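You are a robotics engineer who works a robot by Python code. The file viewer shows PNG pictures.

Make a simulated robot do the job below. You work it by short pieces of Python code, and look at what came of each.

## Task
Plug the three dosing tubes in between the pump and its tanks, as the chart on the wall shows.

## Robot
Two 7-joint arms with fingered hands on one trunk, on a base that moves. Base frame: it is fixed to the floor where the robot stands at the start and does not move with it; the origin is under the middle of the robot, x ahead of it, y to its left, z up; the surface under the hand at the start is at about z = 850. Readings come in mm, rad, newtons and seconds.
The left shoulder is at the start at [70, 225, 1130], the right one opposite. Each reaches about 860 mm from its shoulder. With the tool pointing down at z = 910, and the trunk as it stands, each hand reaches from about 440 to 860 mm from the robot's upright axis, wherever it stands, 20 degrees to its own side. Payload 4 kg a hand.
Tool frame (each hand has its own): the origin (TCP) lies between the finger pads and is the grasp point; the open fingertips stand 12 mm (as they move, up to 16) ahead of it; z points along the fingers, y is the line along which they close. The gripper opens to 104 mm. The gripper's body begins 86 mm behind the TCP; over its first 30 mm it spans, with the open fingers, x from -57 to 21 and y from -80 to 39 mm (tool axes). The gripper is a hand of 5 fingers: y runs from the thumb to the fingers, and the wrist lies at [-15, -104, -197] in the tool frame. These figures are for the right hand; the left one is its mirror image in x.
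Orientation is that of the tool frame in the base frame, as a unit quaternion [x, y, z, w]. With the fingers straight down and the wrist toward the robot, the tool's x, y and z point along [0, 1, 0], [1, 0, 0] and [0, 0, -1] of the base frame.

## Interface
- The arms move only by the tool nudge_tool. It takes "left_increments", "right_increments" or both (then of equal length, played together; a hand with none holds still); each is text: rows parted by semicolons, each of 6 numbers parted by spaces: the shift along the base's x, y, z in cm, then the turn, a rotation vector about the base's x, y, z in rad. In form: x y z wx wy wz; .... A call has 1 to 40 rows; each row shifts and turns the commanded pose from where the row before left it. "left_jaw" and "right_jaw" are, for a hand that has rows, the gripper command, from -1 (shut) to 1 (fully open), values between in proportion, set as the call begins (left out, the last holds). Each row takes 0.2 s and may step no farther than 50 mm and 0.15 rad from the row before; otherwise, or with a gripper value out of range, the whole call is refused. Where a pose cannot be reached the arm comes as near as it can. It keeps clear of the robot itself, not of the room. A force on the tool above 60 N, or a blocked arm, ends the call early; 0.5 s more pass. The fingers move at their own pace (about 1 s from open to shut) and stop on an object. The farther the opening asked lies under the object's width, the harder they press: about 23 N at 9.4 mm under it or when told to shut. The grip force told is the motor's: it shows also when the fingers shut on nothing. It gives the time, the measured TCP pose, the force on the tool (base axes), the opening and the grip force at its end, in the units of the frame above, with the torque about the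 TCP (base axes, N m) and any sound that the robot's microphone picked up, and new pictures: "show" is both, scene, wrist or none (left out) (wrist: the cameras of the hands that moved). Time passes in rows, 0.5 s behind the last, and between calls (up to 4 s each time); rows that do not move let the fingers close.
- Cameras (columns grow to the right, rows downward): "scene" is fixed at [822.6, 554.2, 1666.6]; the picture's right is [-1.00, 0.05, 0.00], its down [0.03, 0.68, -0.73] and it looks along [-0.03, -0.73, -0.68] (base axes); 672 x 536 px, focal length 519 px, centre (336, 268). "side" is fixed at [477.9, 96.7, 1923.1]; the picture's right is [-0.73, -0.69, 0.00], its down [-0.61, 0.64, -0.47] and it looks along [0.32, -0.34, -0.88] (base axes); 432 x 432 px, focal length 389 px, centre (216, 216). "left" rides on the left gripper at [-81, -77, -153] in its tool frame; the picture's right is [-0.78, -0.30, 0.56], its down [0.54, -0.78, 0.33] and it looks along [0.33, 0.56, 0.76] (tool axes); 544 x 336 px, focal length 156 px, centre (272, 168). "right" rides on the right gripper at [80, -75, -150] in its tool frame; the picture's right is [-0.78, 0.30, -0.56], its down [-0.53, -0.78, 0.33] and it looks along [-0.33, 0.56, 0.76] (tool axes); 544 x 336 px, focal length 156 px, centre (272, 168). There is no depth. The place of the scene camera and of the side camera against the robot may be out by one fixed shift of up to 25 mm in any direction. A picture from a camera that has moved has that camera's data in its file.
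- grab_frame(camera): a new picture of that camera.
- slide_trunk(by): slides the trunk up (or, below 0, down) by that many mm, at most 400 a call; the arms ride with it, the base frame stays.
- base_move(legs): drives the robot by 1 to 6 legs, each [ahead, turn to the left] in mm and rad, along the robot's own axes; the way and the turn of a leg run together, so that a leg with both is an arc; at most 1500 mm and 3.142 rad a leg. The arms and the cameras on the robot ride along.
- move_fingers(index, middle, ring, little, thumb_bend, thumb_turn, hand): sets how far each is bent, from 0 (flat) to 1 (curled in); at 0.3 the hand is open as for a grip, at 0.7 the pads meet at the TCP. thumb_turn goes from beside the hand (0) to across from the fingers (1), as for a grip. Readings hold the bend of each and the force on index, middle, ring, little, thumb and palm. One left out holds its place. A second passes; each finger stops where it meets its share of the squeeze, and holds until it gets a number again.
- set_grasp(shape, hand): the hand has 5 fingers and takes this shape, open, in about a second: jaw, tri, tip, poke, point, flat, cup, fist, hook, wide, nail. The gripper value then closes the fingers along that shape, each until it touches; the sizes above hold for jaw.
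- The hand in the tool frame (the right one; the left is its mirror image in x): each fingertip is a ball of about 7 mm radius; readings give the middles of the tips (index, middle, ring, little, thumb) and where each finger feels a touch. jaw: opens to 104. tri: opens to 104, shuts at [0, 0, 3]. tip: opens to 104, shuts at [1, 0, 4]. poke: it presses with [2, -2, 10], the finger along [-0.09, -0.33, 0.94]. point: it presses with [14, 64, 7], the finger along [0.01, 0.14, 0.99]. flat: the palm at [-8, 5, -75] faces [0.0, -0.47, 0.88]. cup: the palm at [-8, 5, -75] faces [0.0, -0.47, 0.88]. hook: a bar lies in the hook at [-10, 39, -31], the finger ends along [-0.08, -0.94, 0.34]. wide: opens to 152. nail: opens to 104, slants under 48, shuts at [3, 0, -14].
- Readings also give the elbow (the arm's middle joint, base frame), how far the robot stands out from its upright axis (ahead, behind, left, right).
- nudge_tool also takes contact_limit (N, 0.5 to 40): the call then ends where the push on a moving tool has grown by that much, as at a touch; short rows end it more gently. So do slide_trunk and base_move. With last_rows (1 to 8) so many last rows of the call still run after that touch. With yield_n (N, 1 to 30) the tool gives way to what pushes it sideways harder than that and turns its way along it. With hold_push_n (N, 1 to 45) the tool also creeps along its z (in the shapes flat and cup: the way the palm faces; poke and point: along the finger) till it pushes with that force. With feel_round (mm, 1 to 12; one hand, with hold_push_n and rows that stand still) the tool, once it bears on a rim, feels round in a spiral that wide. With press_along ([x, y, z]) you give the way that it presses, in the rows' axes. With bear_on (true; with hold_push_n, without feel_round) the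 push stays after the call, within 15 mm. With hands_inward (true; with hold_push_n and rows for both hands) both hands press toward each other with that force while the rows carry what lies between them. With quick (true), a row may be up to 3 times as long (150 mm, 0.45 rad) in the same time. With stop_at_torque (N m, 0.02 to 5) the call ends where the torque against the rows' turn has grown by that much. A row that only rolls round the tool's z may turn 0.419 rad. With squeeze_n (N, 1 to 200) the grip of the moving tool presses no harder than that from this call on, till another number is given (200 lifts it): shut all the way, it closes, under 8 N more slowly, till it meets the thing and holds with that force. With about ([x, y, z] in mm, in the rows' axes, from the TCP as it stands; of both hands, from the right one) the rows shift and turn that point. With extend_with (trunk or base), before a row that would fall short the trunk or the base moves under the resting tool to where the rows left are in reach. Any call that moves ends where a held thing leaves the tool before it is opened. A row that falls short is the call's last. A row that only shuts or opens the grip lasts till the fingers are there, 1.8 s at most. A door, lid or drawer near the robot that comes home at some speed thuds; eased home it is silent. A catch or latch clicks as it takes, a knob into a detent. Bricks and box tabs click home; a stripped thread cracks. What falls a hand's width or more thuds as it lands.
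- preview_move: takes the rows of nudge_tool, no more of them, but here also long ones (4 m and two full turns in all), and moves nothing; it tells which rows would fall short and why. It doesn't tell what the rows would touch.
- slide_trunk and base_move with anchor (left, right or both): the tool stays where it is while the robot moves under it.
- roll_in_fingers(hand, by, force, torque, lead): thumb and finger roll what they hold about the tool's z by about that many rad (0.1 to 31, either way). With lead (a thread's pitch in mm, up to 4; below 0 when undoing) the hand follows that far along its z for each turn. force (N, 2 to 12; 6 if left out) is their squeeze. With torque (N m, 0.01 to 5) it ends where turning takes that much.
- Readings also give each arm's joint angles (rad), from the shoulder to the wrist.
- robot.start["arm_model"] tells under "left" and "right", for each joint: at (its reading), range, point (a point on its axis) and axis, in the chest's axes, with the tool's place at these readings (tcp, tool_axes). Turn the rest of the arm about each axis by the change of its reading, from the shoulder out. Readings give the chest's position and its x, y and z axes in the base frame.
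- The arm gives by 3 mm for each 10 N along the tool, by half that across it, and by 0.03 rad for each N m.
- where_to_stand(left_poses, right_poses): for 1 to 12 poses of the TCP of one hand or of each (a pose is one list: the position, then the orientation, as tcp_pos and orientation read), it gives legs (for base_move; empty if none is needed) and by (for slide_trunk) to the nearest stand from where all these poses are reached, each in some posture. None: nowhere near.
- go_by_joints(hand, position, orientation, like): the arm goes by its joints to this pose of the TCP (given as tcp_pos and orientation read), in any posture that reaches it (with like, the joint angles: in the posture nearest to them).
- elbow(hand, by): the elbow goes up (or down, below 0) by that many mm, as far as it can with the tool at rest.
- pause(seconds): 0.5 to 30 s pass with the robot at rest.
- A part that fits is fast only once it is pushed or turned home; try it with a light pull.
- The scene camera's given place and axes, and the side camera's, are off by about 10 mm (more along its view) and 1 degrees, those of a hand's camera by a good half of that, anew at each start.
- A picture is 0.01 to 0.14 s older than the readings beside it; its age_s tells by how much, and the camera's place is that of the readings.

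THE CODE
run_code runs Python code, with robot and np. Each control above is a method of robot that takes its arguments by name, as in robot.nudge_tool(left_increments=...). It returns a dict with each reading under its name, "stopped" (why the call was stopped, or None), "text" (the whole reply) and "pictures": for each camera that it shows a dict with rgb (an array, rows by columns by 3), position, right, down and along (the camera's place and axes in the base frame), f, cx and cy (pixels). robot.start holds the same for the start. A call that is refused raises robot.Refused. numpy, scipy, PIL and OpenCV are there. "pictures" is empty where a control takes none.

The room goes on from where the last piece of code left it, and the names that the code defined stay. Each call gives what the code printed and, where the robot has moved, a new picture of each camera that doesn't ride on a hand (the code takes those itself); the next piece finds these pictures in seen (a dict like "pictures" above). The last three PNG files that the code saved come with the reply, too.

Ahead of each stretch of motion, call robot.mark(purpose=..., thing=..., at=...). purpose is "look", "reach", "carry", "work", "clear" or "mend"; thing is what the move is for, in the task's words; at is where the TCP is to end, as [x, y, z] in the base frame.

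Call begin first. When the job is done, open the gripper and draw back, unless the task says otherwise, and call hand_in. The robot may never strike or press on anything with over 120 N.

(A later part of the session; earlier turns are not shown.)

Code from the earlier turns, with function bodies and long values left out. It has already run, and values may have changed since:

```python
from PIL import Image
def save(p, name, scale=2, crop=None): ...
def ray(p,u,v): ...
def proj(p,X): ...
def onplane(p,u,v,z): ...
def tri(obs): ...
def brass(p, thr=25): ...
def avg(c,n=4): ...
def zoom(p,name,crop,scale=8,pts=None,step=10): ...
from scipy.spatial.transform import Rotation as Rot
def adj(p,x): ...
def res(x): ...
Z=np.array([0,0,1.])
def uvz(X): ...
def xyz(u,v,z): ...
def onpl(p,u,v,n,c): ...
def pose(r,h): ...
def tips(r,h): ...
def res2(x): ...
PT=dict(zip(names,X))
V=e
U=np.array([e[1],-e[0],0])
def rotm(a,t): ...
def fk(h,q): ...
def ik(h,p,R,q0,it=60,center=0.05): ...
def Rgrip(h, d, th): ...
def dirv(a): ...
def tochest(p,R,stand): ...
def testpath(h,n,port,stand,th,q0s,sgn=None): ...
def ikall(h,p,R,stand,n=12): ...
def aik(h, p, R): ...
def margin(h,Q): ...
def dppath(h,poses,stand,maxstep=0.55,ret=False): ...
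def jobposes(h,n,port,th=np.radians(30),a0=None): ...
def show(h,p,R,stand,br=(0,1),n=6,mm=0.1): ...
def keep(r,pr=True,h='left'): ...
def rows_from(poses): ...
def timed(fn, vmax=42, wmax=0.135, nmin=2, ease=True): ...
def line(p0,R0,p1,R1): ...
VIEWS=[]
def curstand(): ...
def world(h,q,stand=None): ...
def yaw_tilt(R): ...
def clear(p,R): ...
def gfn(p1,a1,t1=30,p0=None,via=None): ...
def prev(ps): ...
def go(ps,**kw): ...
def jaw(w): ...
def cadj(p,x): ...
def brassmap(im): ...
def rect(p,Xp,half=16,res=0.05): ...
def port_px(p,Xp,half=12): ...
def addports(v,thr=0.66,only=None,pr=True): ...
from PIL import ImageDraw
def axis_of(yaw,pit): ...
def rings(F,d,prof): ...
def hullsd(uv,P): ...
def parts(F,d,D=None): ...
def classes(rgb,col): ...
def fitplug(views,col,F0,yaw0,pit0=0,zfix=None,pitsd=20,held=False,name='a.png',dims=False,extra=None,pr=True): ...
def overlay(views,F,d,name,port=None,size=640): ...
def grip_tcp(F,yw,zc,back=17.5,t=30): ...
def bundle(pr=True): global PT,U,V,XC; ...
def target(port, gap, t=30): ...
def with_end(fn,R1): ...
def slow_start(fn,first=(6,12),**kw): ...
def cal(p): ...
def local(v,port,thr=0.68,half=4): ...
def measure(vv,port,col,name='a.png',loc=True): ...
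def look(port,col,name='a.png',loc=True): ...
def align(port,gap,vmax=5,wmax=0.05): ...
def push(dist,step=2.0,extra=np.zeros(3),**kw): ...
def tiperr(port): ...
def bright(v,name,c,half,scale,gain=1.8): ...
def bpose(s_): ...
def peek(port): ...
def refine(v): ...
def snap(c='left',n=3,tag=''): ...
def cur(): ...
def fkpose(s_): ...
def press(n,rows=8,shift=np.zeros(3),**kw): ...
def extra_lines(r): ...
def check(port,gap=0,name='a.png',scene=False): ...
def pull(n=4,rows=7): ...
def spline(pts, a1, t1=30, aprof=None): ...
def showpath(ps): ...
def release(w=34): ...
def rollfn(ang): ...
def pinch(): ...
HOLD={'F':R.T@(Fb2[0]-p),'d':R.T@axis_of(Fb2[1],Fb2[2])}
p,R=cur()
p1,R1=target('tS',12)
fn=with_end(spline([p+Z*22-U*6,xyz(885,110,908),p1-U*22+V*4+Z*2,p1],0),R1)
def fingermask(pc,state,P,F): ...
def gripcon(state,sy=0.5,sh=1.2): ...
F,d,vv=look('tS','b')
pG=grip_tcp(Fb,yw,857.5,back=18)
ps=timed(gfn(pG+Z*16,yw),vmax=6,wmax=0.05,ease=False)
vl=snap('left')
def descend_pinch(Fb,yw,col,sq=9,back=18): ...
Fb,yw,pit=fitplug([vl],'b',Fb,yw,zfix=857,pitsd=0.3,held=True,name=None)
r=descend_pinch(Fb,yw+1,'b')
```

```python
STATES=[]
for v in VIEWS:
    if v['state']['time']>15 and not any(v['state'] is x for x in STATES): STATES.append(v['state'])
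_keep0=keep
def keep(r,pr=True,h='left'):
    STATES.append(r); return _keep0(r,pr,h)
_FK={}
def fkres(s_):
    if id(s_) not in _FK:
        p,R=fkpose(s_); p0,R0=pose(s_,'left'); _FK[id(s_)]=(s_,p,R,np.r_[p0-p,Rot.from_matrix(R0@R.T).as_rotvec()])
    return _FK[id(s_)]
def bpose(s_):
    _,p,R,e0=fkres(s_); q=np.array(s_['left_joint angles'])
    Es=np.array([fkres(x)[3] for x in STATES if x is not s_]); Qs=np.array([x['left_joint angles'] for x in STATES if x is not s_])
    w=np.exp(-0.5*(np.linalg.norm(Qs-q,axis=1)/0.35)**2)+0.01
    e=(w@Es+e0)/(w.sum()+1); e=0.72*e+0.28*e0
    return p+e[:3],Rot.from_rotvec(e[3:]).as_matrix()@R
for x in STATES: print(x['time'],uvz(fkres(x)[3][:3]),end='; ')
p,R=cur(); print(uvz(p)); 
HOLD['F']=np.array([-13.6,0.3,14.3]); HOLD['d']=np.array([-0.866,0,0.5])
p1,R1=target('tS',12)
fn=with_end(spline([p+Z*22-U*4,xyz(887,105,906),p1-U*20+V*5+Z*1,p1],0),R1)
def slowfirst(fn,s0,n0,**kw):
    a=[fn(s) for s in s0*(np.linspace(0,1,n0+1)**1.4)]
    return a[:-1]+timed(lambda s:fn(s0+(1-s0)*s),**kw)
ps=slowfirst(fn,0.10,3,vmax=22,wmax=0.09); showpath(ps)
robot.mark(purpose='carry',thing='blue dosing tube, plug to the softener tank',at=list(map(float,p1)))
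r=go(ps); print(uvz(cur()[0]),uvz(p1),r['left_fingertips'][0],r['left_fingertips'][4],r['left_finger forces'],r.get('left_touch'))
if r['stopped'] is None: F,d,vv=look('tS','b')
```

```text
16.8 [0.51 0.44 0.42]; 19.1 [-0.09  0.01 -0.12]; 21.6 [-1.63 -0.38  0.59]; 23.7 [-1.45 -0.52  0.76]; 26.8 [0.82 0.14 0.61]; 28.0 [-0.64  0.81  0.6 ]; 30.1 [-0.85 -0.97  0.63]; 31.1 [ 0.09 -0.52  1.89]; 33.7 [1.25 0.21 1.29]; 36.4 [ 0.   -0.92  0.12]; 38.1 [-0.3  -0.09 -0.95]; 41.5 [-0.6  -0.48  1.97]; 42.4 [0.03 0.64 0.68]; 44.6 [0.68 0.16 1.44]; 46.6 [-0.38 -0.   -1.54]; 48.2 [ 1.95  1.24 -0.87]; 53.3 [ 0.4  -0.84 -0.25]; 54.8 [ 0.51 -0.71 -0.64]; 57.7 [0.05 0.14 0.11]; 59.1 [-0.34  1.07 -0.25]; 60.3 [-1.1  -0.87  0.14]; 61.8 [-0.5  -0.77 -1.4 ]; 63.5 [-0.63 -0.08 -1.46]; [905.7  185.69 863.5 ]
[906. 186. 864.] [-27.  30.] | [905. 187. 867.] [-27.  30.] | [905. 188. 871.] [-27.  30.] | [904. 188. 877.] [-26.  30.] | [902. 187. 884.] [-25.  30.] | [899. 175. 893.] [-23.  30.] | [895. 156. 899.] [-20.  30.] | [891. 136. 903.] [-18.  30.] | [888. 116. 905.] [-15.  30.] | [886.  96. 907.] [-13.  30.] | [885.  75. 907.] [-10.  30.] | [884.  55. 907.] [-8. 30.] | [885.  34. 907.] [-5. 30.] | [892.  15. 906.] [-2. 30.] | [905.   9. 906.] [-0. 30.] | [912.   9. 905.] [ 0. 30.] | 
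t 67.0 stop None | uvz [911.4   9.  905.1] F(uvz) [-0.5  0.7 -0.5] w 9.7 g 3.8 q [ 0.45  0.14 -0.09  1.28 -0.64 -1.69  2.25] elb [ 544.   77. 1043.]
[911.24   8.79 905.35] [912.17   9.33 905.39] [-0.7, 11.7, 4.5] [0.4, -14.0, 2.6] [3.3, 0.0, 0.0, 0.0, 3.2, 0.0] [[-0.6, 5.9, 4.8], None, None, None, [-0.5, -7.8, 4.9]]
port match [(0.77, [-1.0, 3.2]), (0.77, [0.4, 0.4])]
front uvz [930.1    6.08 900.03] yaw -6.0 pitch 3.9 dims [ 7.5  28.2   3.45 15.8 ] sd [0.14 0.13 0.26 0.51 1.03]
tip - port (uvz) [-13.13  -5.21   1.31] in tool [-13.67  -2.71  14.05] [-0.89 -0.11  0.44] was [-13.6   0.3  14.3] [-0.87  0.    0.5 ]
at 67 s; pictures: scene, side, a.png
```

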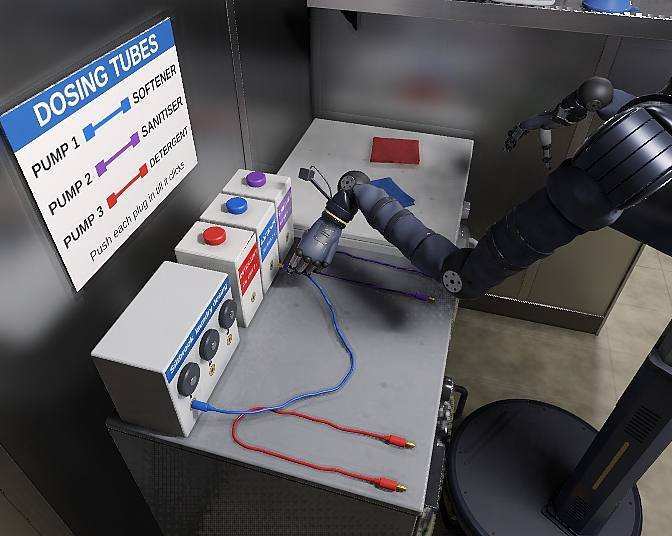

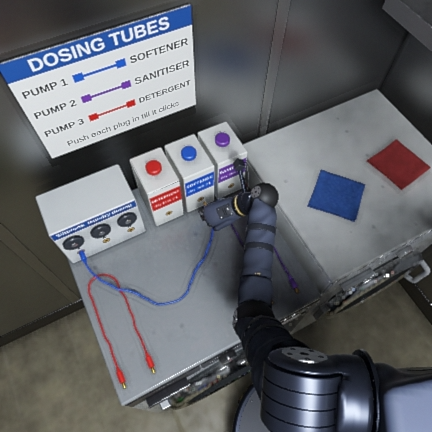

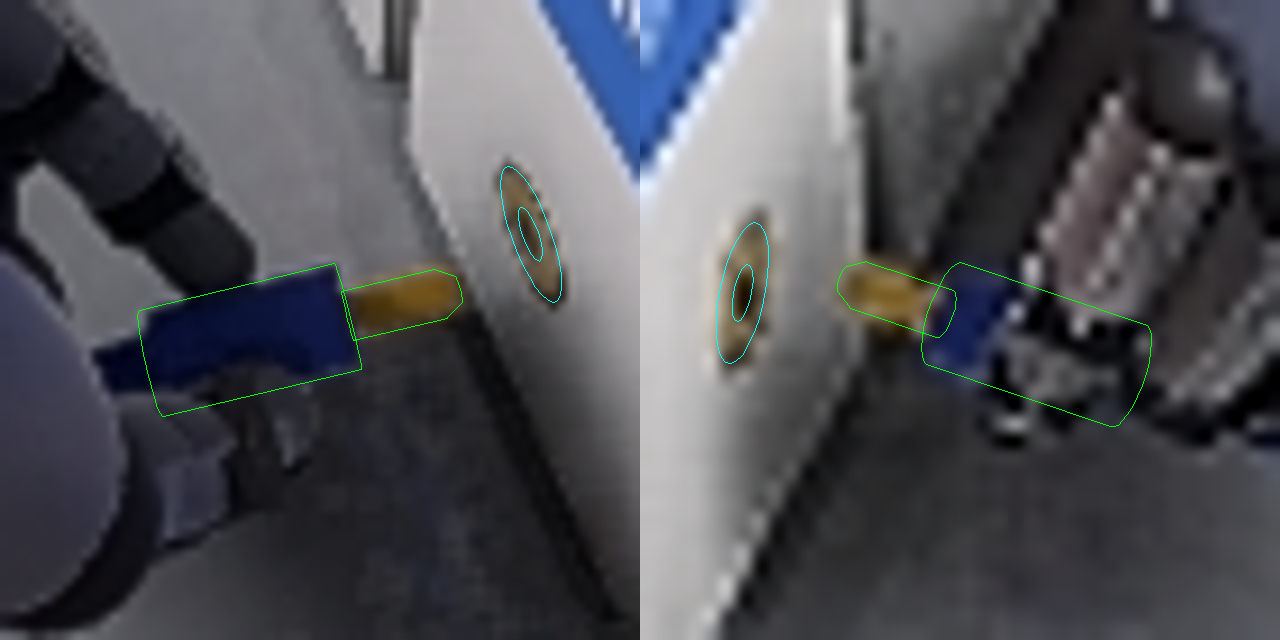

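```python
def local(v,port,thr=0.68,half=5):
    v.pop('shift',None); pc=cal(v); uv,sc,off=port_px(pc,PT[port],half=half)
    if sc>thr:
        o,dd=ray(pc,*uv); e=PT[port]-o; v['shift']=e-dd*(e@dd)
        return round(sc,2),uvz(v['shift']).round(1).tolist()
    return round(sc,2),None
F,d=measure(vv,'tS','b',name='b.png')
r=go(align('tS',7.5)); print(uvz(cur()[0]),r['left_fingertips'][0],r['left_fingertips'][4],r['left_finger forces'],r.get('left_touch'))
F,d,vv=look('tS','b')
def axisview(vv,port,name='b.png'):
    ims=[]
    for v in vv:
        pc=cal(v); c=proj(pc,PT[port]-U*12); half=int(26*pc['f']/((PT[port]-pc['position'])@pc['along']))+1; x0,y0=int(c[0])-half,int(c[1])-half
        im=Image.fromarray(np.clip(v['rgb']*1.3,0,255).astype(np.uint8)).crop((x0,y0,x0+2*half,y0+2*half)).resize((700,700),Image.BICUBIC); k=700/(2*half); dr=ImageDraw.Draw(im)
        rr=PT[port]-pc['position']; n=np.cross(U,rr); n/=np.linalg.norm(n)
        for o in (-3.5,0,3.5):
            dr.line([tuple((proj(pc,PT[port]-U*s_+n*o)-[x0,y0])*k) for s_ in (0,30)],fill=(0,255,255) if o else (255,0,255))
        ims.append(np.array(im))
    Image.fromarray(np.hstack(ims)).save(name)
axisview(vv,'tS')
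```

```text
port match [(0.77, [-0.9, -0.2, -0.4]), (0.77, [-0.2, -0.0, -0.0])]
front uvz [929.73   6.06 900.08] yaw -6.3 pitch 4.2 dims [ 7.5  28.2   3.45 15.8 ] sd [0.14 0.13 0.26 0.52 1.04]
tip - port (uvz) [-13.51  -5.31   1.43] in tool [-13.37  -2.73  13.82] [-0.89 -0.11  0.43] was [-13.67  -2.71  14.05] [-0.89 -0.11  0.44]
t 68.1 stop None | uvz [918.8   9.4 904.7] F(uvz) [-0.5  0.8 -0.4] w 9.6 g 3.8 q [ 0.56  0.12 -0.05  1.13 -0.64 -1.76  2.27] elb [ 568.   59. 1060.]
[918.31   9.87 905.09] [-0.7, 11.7, 4.5] [-1.0, -14.1, 3.3] [3.4, 0.0, 0.0, 0.0, 3.0, 0.1] [[0.0, 6.3, 4.4], None, None, None, [-1.1, -7.0, 4.9]]
port match [(0.63, None), (0.73, [-0.4, -0.2, -0.0])]
front uvz [937.59   9.88 898.58] yaw 1.5 pitch -1.0 dims [ 7.5  28.2   3.45 15.8 ] sd [0.14 0.13 0.25 0.49 0.99]
tip - port (uvz) [-5.52  0.66 -1.51] in tool [-14.48  -2.02  14.15] [-0.89 -0.08  0.45] was [-13.37  -2.73  13.82] [-0.89 -0.11  0.43]
at 72 s; pictures: scene, side, a.png, b.png
```

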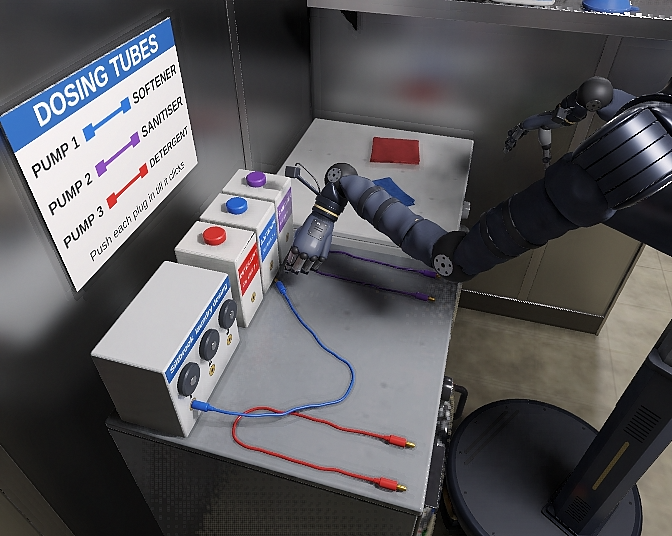

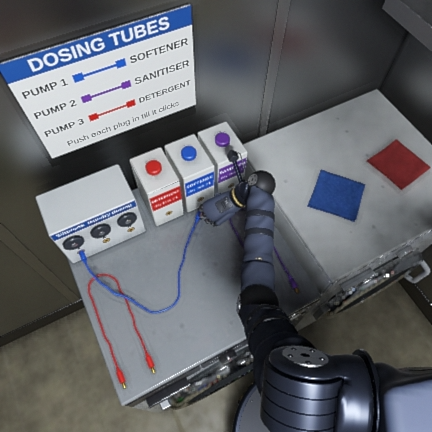

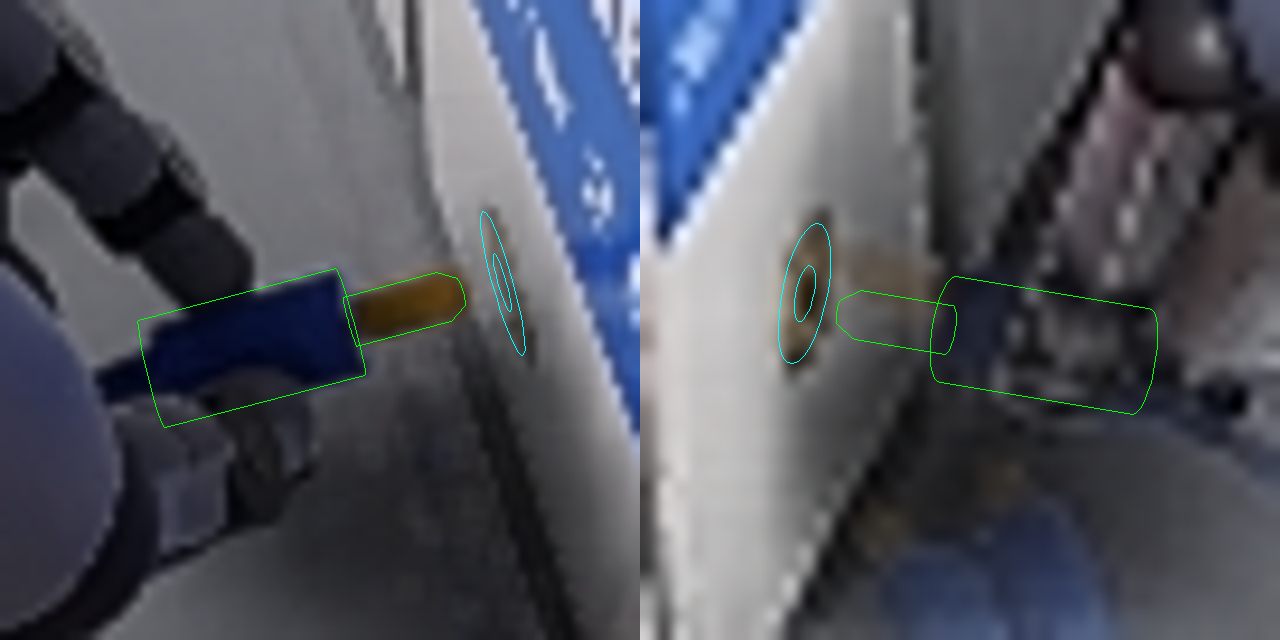

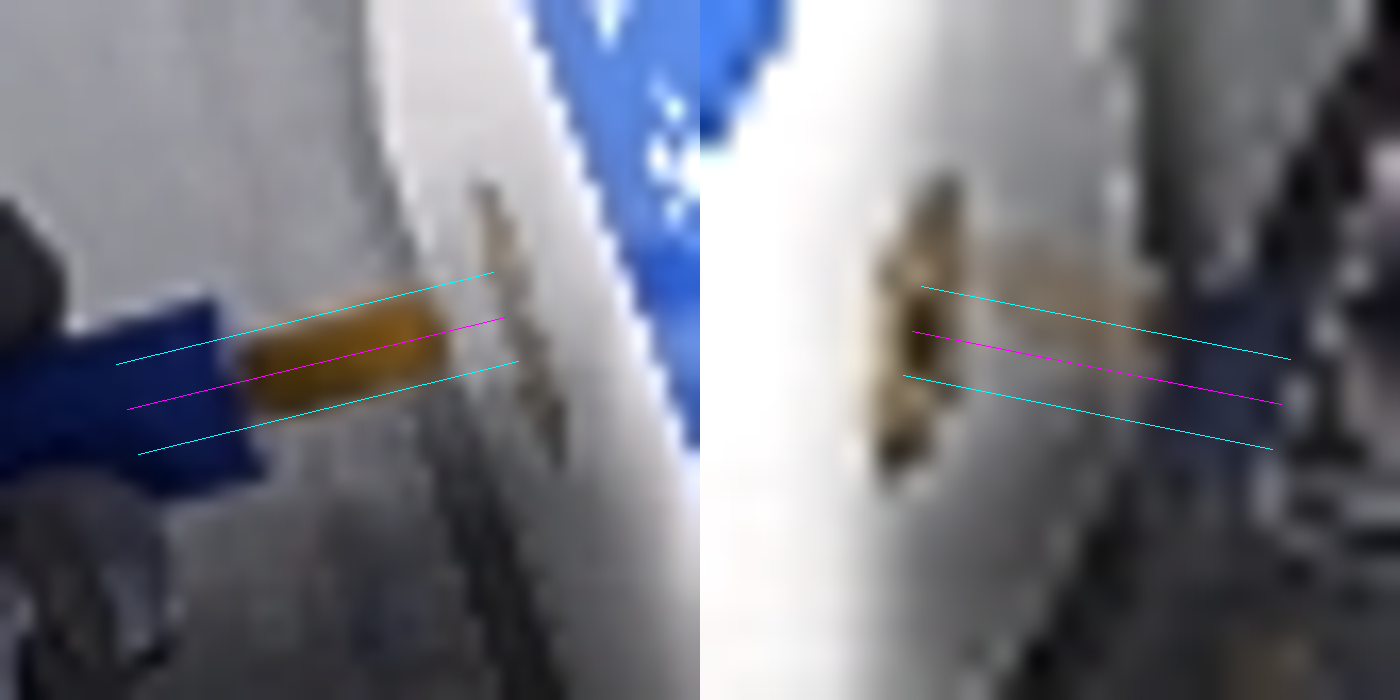

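```python
vl=snap('left'); vs=snap('scene'); save(vl,'b.png',2.5)
g=onplane(cal(vs),279.5,284,857); print(uvz(g))
Fb,yw,pit=fitplug([vl,vs],'b',g,-35,pitsd=0.5,held=False,name='a.png')
robot.mark(purpose='mend',thing='blue dosing tube, take the dropped second plug with the nail pinch',at=list(map(float,grip_tcp(Fb,yw,857))))
r=keep(robot.set_grasp(shape='nail',hand='left')); print(r['left_fingertips'],r['left_bend'])
```

```text
[938.87  20.14 857.  ]
front uvz [942.37  18.86 858.62] yaw -48.0 pitch -0.2 dims [ 7.5  28.2   3.45 15.8 ] sd [0.14 0.19 0.34 0.49 0.48]
t 72.8 stop None | uvz [918.9   9.4 905. ] F(uvz) [-0.3 -0.2 -1. ] w 94.6 g 0.1 q [ 0.56  0.12 -0.05  1.13 -0.64 -1.76  2.27] elb [ 568.   59. 1060.]
[[-0.6, 53.1, 4.3], [9.4, -4.2, -48.2], [25.6, -6.5, -55.3], [36.1, -7.9, -62.1], [-1.3, -55.2, 3.0]] [0.33, 0.93, 0.95, 0.96, 0.34, 0.98]
at 73 s; pictures: scene, side, b.png, a.png
```

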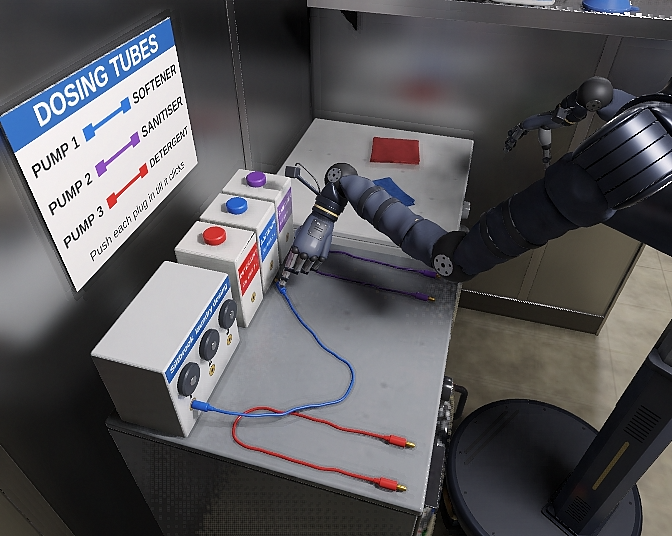

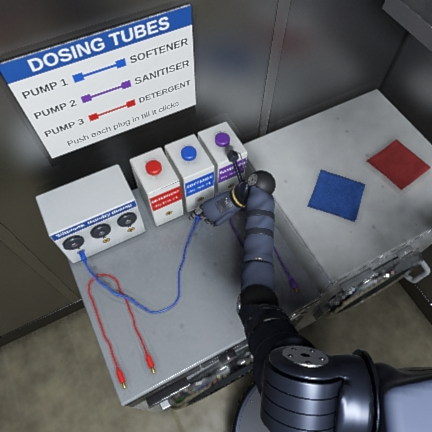

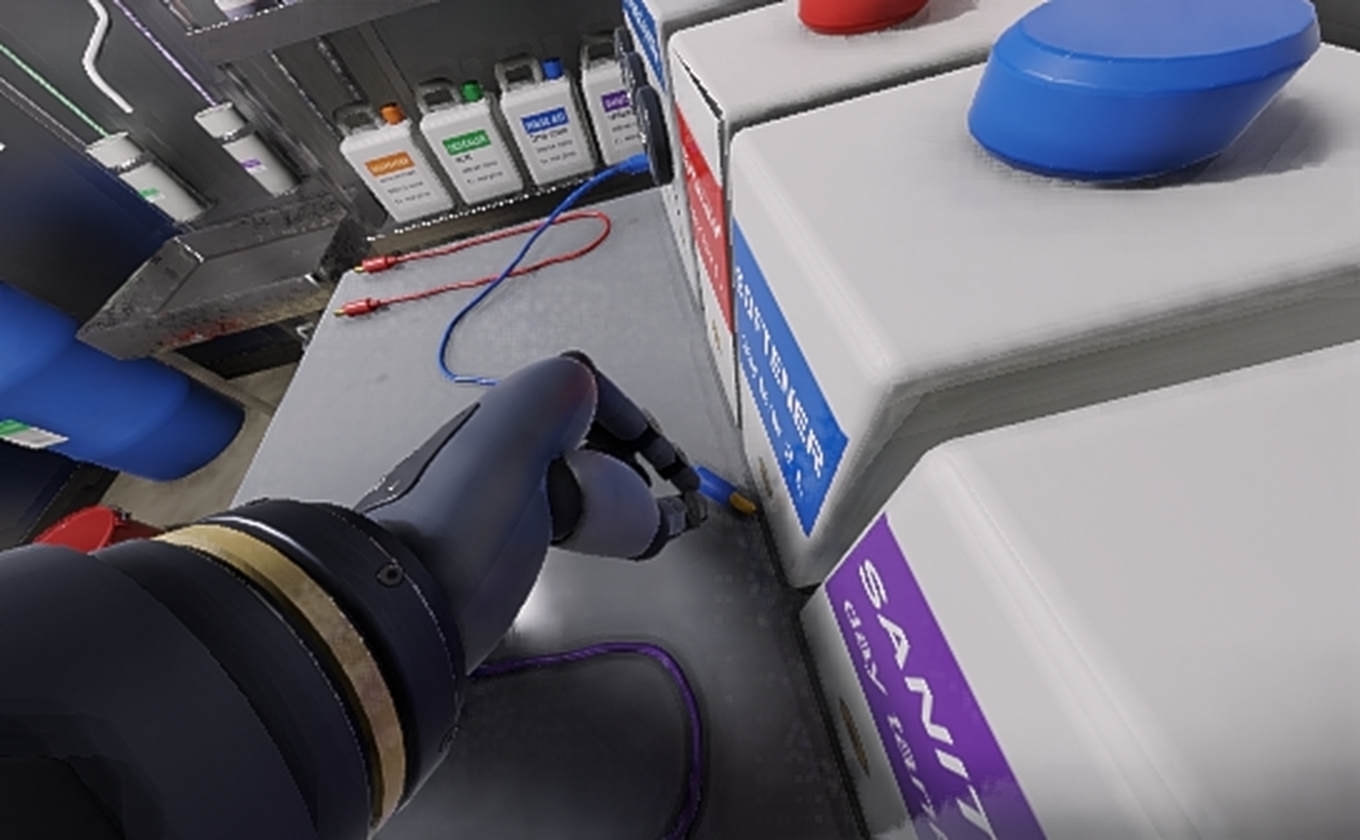

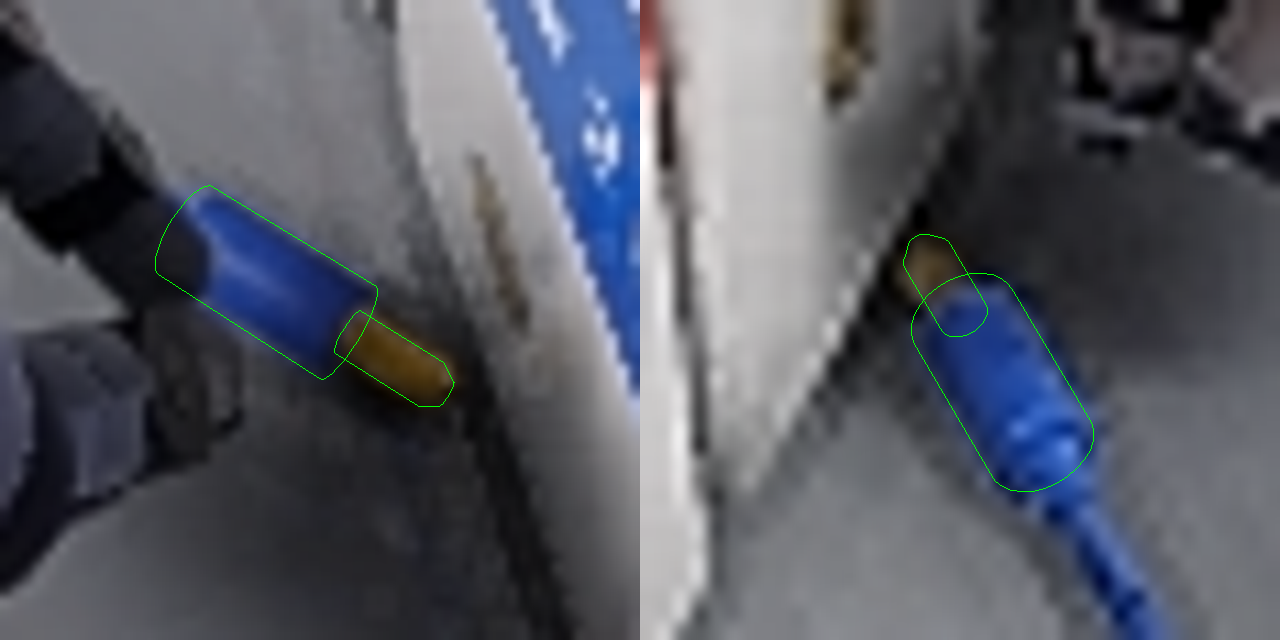

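```python
g=Fb-dirv(yw)*18; print(uvz(g))
ps=timed(gfn(xyz(917,33,880),-36,28),vmax=10,wmax=0.12); showpath(ps)
r=go(ps,left_jaw=jaw(26)); print(uvz(cur()[0]),r['left_fingertips'],r['left_bend'])
vl=snap('left'); vs=snap('scene'); vd_=snap('side')
zoom(vl,'a.png',(220,140,320,250),9); zoom(vs,'b.png',(250,220,340,310),10)
```

```text
[930.33  32.24 858.62]
[918.  10. 905.] [ 6. 26.] | [918.  11. 904.] [ 4. 26.] | [918.  13. 901.] [-0. 26.] | [918.  17. 898.] [-6. 26.] | [918.  20. 894.] [-12.  27.] | [918.  23. 891.] [-18.  27.] | [917.  26. 887.] [-24.  27.] | [917.  29. 884.] [-30.  28.] | [917.  32. 881.] [-34.  28.] | [917.  33. 880.] [-36.  28.] | 
t 75.1 stop None | uvz [917.7  33.2 880.7] F(uvz) [ 0.3 -0.2 -0.3] w 25.3 g 0.1 q [ 0.19  0.38 -0.09  1.52 -0.3  -1.28  1.81] elb [ 515.  189. 1031.]
[917.58  32.83 880.83] [[-1.7, 20.4, -13.4], [9.4, -4.2, -48.2], [25.6, -6.5, -55.3], [36.1, -7.9, -62.1], [-2.2, -19.7, -14.9]] [0.71, 0.93, 0.95, 0.96, 0.5, 1.0]
at 75 s; pictures: scene, side, a.png, b.png
```

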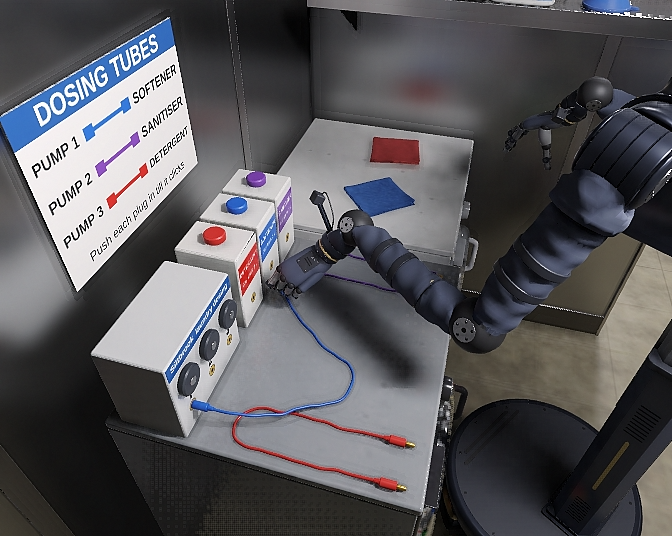

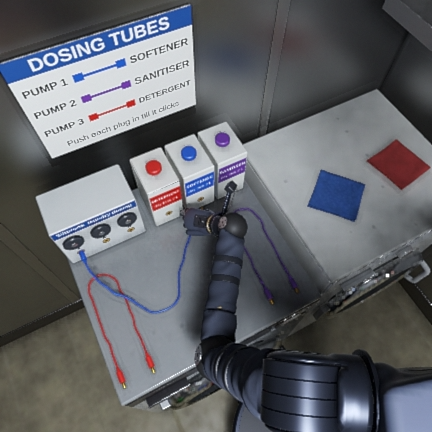

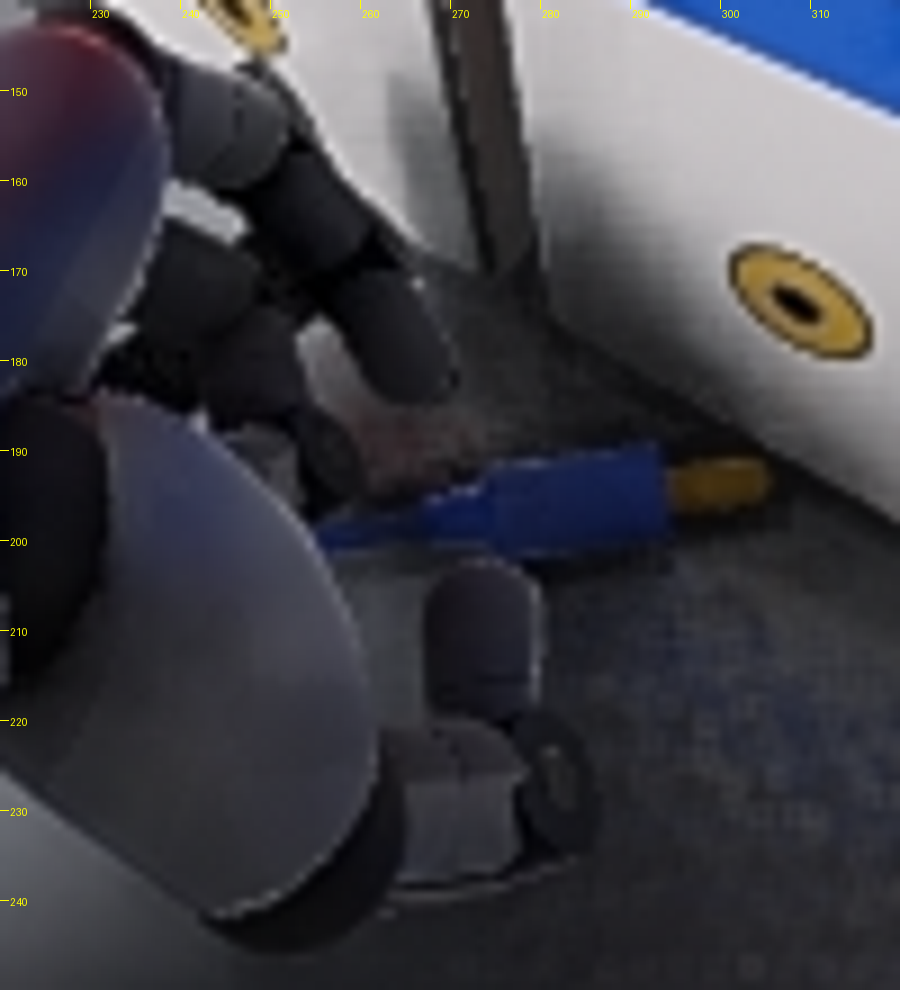

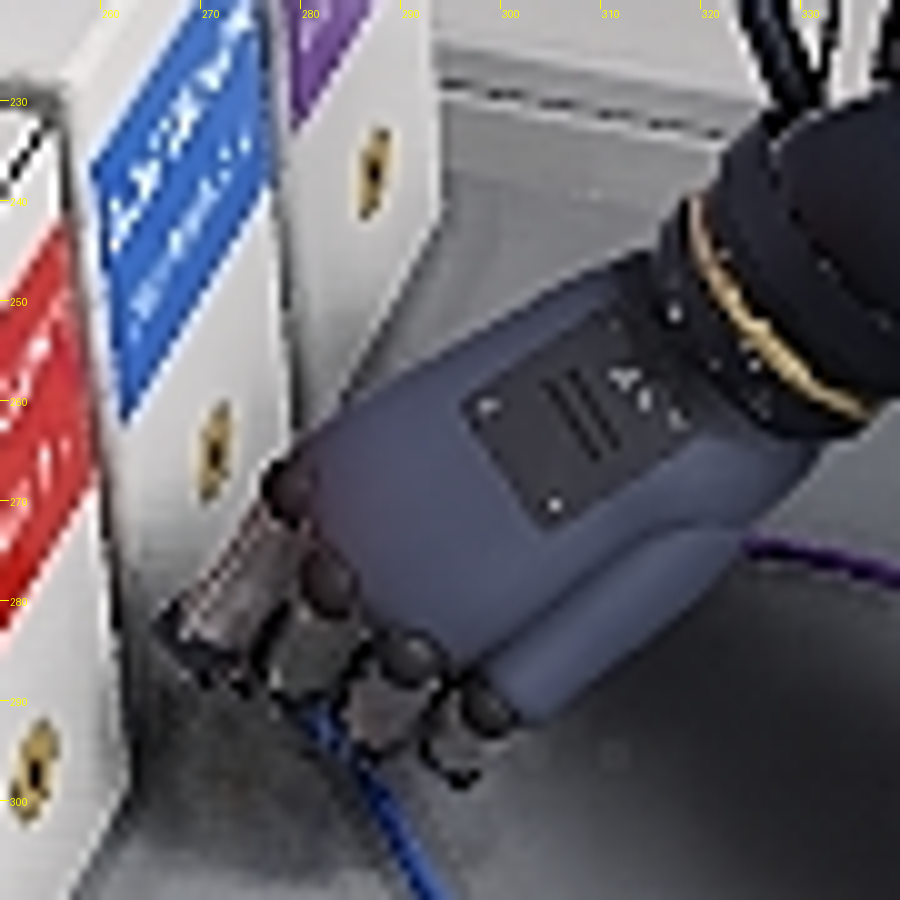

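```python
p,R=cur(); cl,cs_=cal(vl),cal(vs)
Xp,res_=tri([(cl,251,155),(cs_,269.5,284.5)]); print('index PIP',R.T@(Xp-p),res_,uvz(Xp))
Xp,res_=tri([(cl,227,150),(cs_,279,269)]); print('index MCP',R.T@(Xp-p),res_)
def ontool(pc,u,v,x):
    X_=onpl(pc,u,v,R[:,0],p@R[:,0]+x); return R.T@(X_-p)
print('idx PIP',ontool(cl,251,155,-7),'idx DIP',ontool(cl,259,170,-4),'idx end',ontool(cl,266.5,184.5,-1.7))
print('mid PIP',ontool(cl,248,172,9.5),'mid DIP',ontool(cl,256,191,9.5))
print('thumb DIP',ontool(cl,275,226,-2),'thumb end',ontool(cl,273,202.5,-2))
for nm,(a,b),x in [('mid',(279.5,288),10),('ring',(287.5,294),27),('little',(296,296.5),42)]: print(nm,ontool(cs_,a,b,x))
Fb,yw,pit=fitplug([vl],'b',Fb,yw,zfix=857,pitsd=0.3,held=False,name='a.png')
addports(vl)
```

```text
index PIP [ -3.59  49.45 -33.21] [array([-0.5,  0.8]), array([-0.5, -0.3])] [936.44  80.09 912.  ]
index MCP [ -9.49  29.9  -79.06] [array([ 0.9, -1.6]), array([0.8, 0.4])]
idx PIP [ -7.    46.12 -37.19] idx DIP [ -4.    30.33 -23.7 ] idx end [ -1.7   13.71 -12.16]
mid PIP [  9.5   34.11 -28.3 ] mid DIP [  9.5    7.97 -21.72]
thumb DIP [ -2.   -39.37 -22.12] thumb end [ -2.   -11.04 -10.85]
mid [ 10.    27.17 -16.57]
ring [27.   13.58 -3.55]
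little [42.    2.11 -9.  ]
front uvz [942.82  19.51 857.1 ] yaw -47.1 pitch 0.0 dims [ 7.5  28.2   3.45 15.8 ] sd [0.15 0.14 0.2  0.5  0.3 ]
left  [('p2', 0.7, [-3.8, 1.4]), ('p3', 0.75, [-2.6, 1.2]), ('tD', 0.83, [-1.6, 1.4]), ('tS', 0.92, [-0.8, 1.4]), ('tZ', 0.95, [0.4, 1.6])]
at 75 s; pictures: a.png
```

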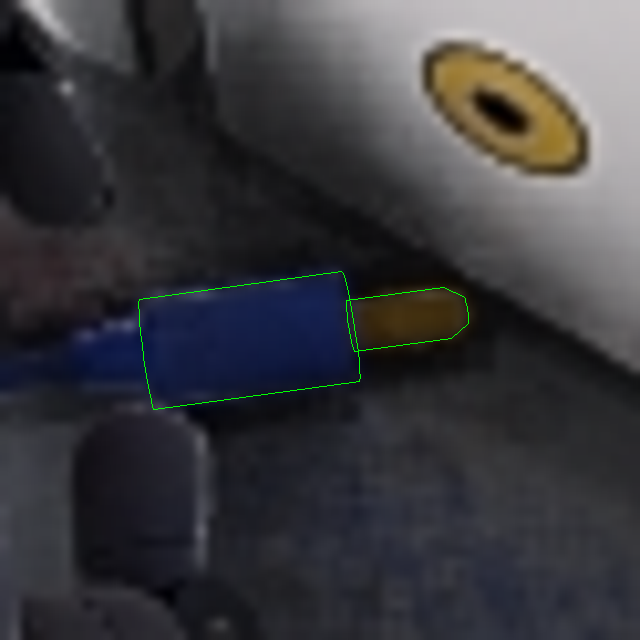

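```python
NT=np.array([-1.9,0.3,-14.1])
def nail_tcp(G,yw,zc,t):
    R=Rgrip('left',dirv(yw),np.radians(t)); g=G.copy(); g[2]=zc; return g-R@NT
G=Fb-dirv(yw)*19.5; pG=nail_tcp(G,-30,851.5,24); print(uvz(G),uvz(pG))
f0=gfn(pG,-30,24,via=[pG+Z*32-U*2,pG+Z*20])
f=lambda s:(f0(s)[0],f0(min(1,s*1.7))[1])
ps=timed(f,vmax=5,wmax=0.05,ease=False); showpath(ps)
r=go(ps,contact_limit=2.5); p,R=cur(); T=np.array(r['left_fingertips'])
print(uvz(p),uvz(p+T[[0,4]]@R.T),r['left_finger forces'],r.get('left_touch'))
vl=snap('left'); F1=fitplug([vl],'b',Fb,yw,zfix=857,pitsd=0.3,held=False,name=None); print(R.T@(F1[0]-p)); zoom(vl,'a.png',(220,140,320,250),9)
```

```text
[929.55  33.8  857.1 ] [932.87  31.54 837.85]
[918.  33. 881.] [-36.  28.] | [921.  32. 878.] [-35.  27.] | [924.  32. 874.] [-34.  27.] | [927.  32. 870.] [-33.  26.] | [929.  32. 866.] [-32.  25.] | [931.  32. 861.] [-31.  24.] | [932.  32. 857.] [-30.  24.] | [932.  32. 852.] [-30.  24.] | [933.  32. 847.] [-30.  24.] | [933.  32. 843.] [-30.  24.] | [933.  32. 838.] [-30.  24.] | 
t 77.7 stop stopped in row 10 (left hand): the force on the tool changed by as much as was asked; the commanded pose now lies on the row's line, as far along as the tool got | uvz [932.2  30.8 843.5] F(uvz) [ 0.1 -0.2  0.4] w 25.6 g 0.1 q [ 0.3   0.31 -0.1   1.29 -0.37 -1.28  1.88] elb [ 534.  152. 1036.]
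[932.22  31.02 844.4 ] [[938.97  50.73 857.23]
 [918.59  14.59 859.96]] [0.2, 0.3, 0.0, 0.0, 0.1, 0.1] [None, [12.0, 5.4, -23.2], None, None, None]
front uvz [942.39  18.74 857.04] yaw -46.7 pitch -0.1 dims [ 7.5  28.2   3.45 15.8 ] sd [0.12 0.13 0.2  0.39 0.3 ]
[-18.8   -5.66  -5.39]
at 78 s; pictures: scene, side, a.png
```

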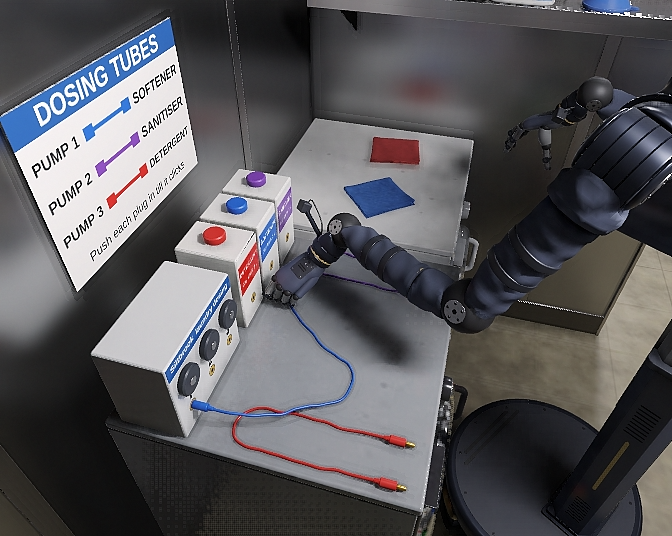

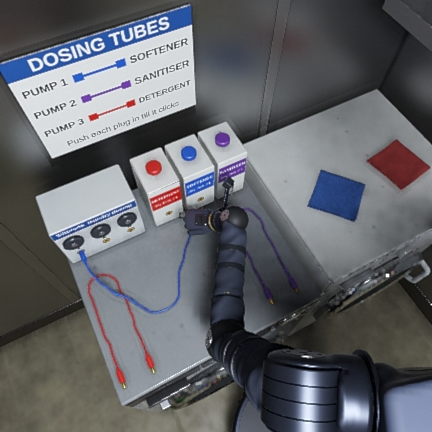

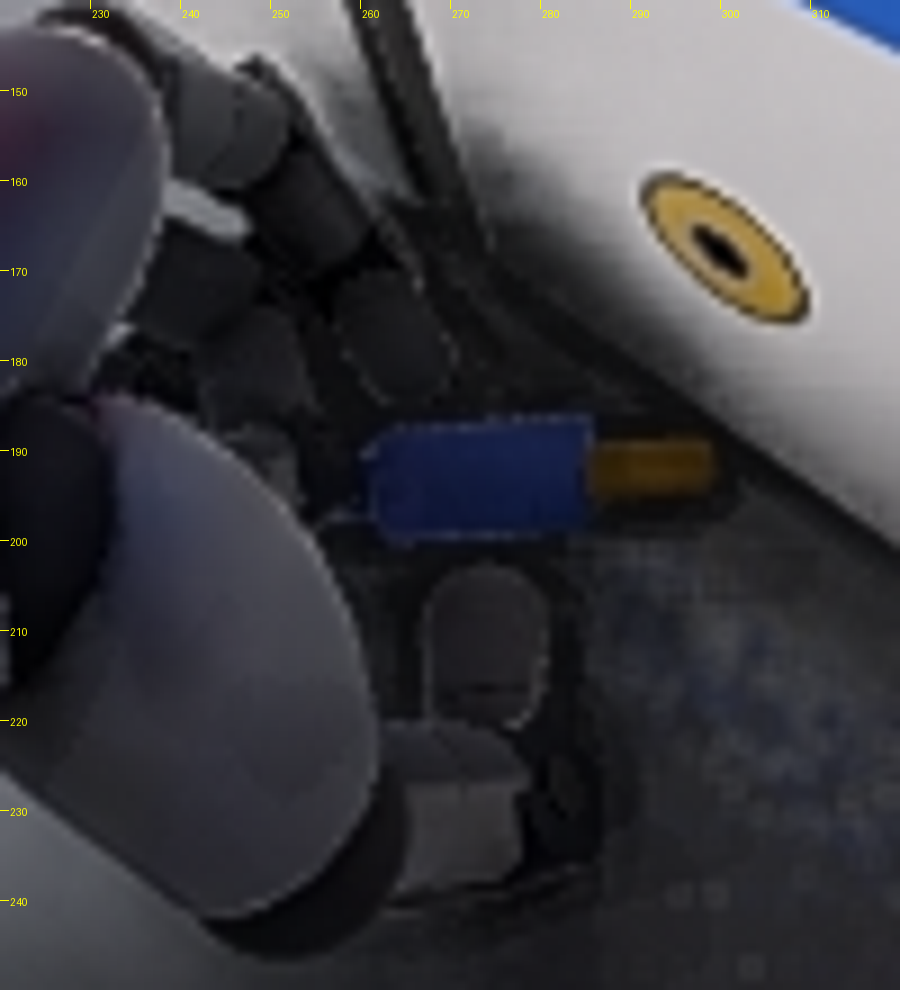

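```python
def row(d): return '%.4f %.4f %.4f 0 0 0'%tuple(np.asarray(d)/10)
r=keep(robot.nudge_tool(left_increments='; '.join([row(-U*1.5),row(-U*1.5),row([0,0,0]),row([0,0,0]),row([0,0,0])]),left_jaw=-1,squeeze_n=10)); p,R=cur(); T=np.array(r['left_fingertips'])
print(uvz(p),T.tolist(),uvz(p+T[[0,4]]@R.T),r['left_finger forces'],r.get('left_touch')); extra_lines(r)
vl=snap('left'); F1=fitplug([vl],'b',Fb,-35,zfix=857,pitsd=0.3,held=False,name='b.png'); print(R.T@(F1[0]-p)); zoom(vl,'a.png',(220,140,320,250),9)
```

```text
t 79.2 stop None | uvz [928.7  32.4 844.1] F(uvz) [-0.1  0.1 -0.6] w 9.8 g 10.3 q [ 0.29  0.31 -0.1   1.31 -0.37 -1.28  1.88] elb [ 534.  150. 1032.]
[929.05  32.34 844.28] [[-2.3, 11.6, -15.5], [8.7, -3.0, -53.1], [24.6, -7.1, -59.8], [34.7, -7.6, -67.2], [-3.6, -14.1, -15.4]] [[931.15  44.57 859.31]
 [919.43  21.66 859.85]] [8.8, 0.0, 0.1, 0.0, 8.9, 0.0] [[-3.0, 7.0, -13.5], None, None, None, [-5.5, -9.5, -13.8]]
   >> []
front uvz [943.01  20.7  857.03] yaw -41.2 pitch -0.1 dims [ 7.5  28.2   3.45 15.8 ] sd [0.12 0.13 0.2  0.39 0.3 ]
[-21.55  -3.2   -4.28]
at 79 s; pictures: scene, side, b.png, a.png
```

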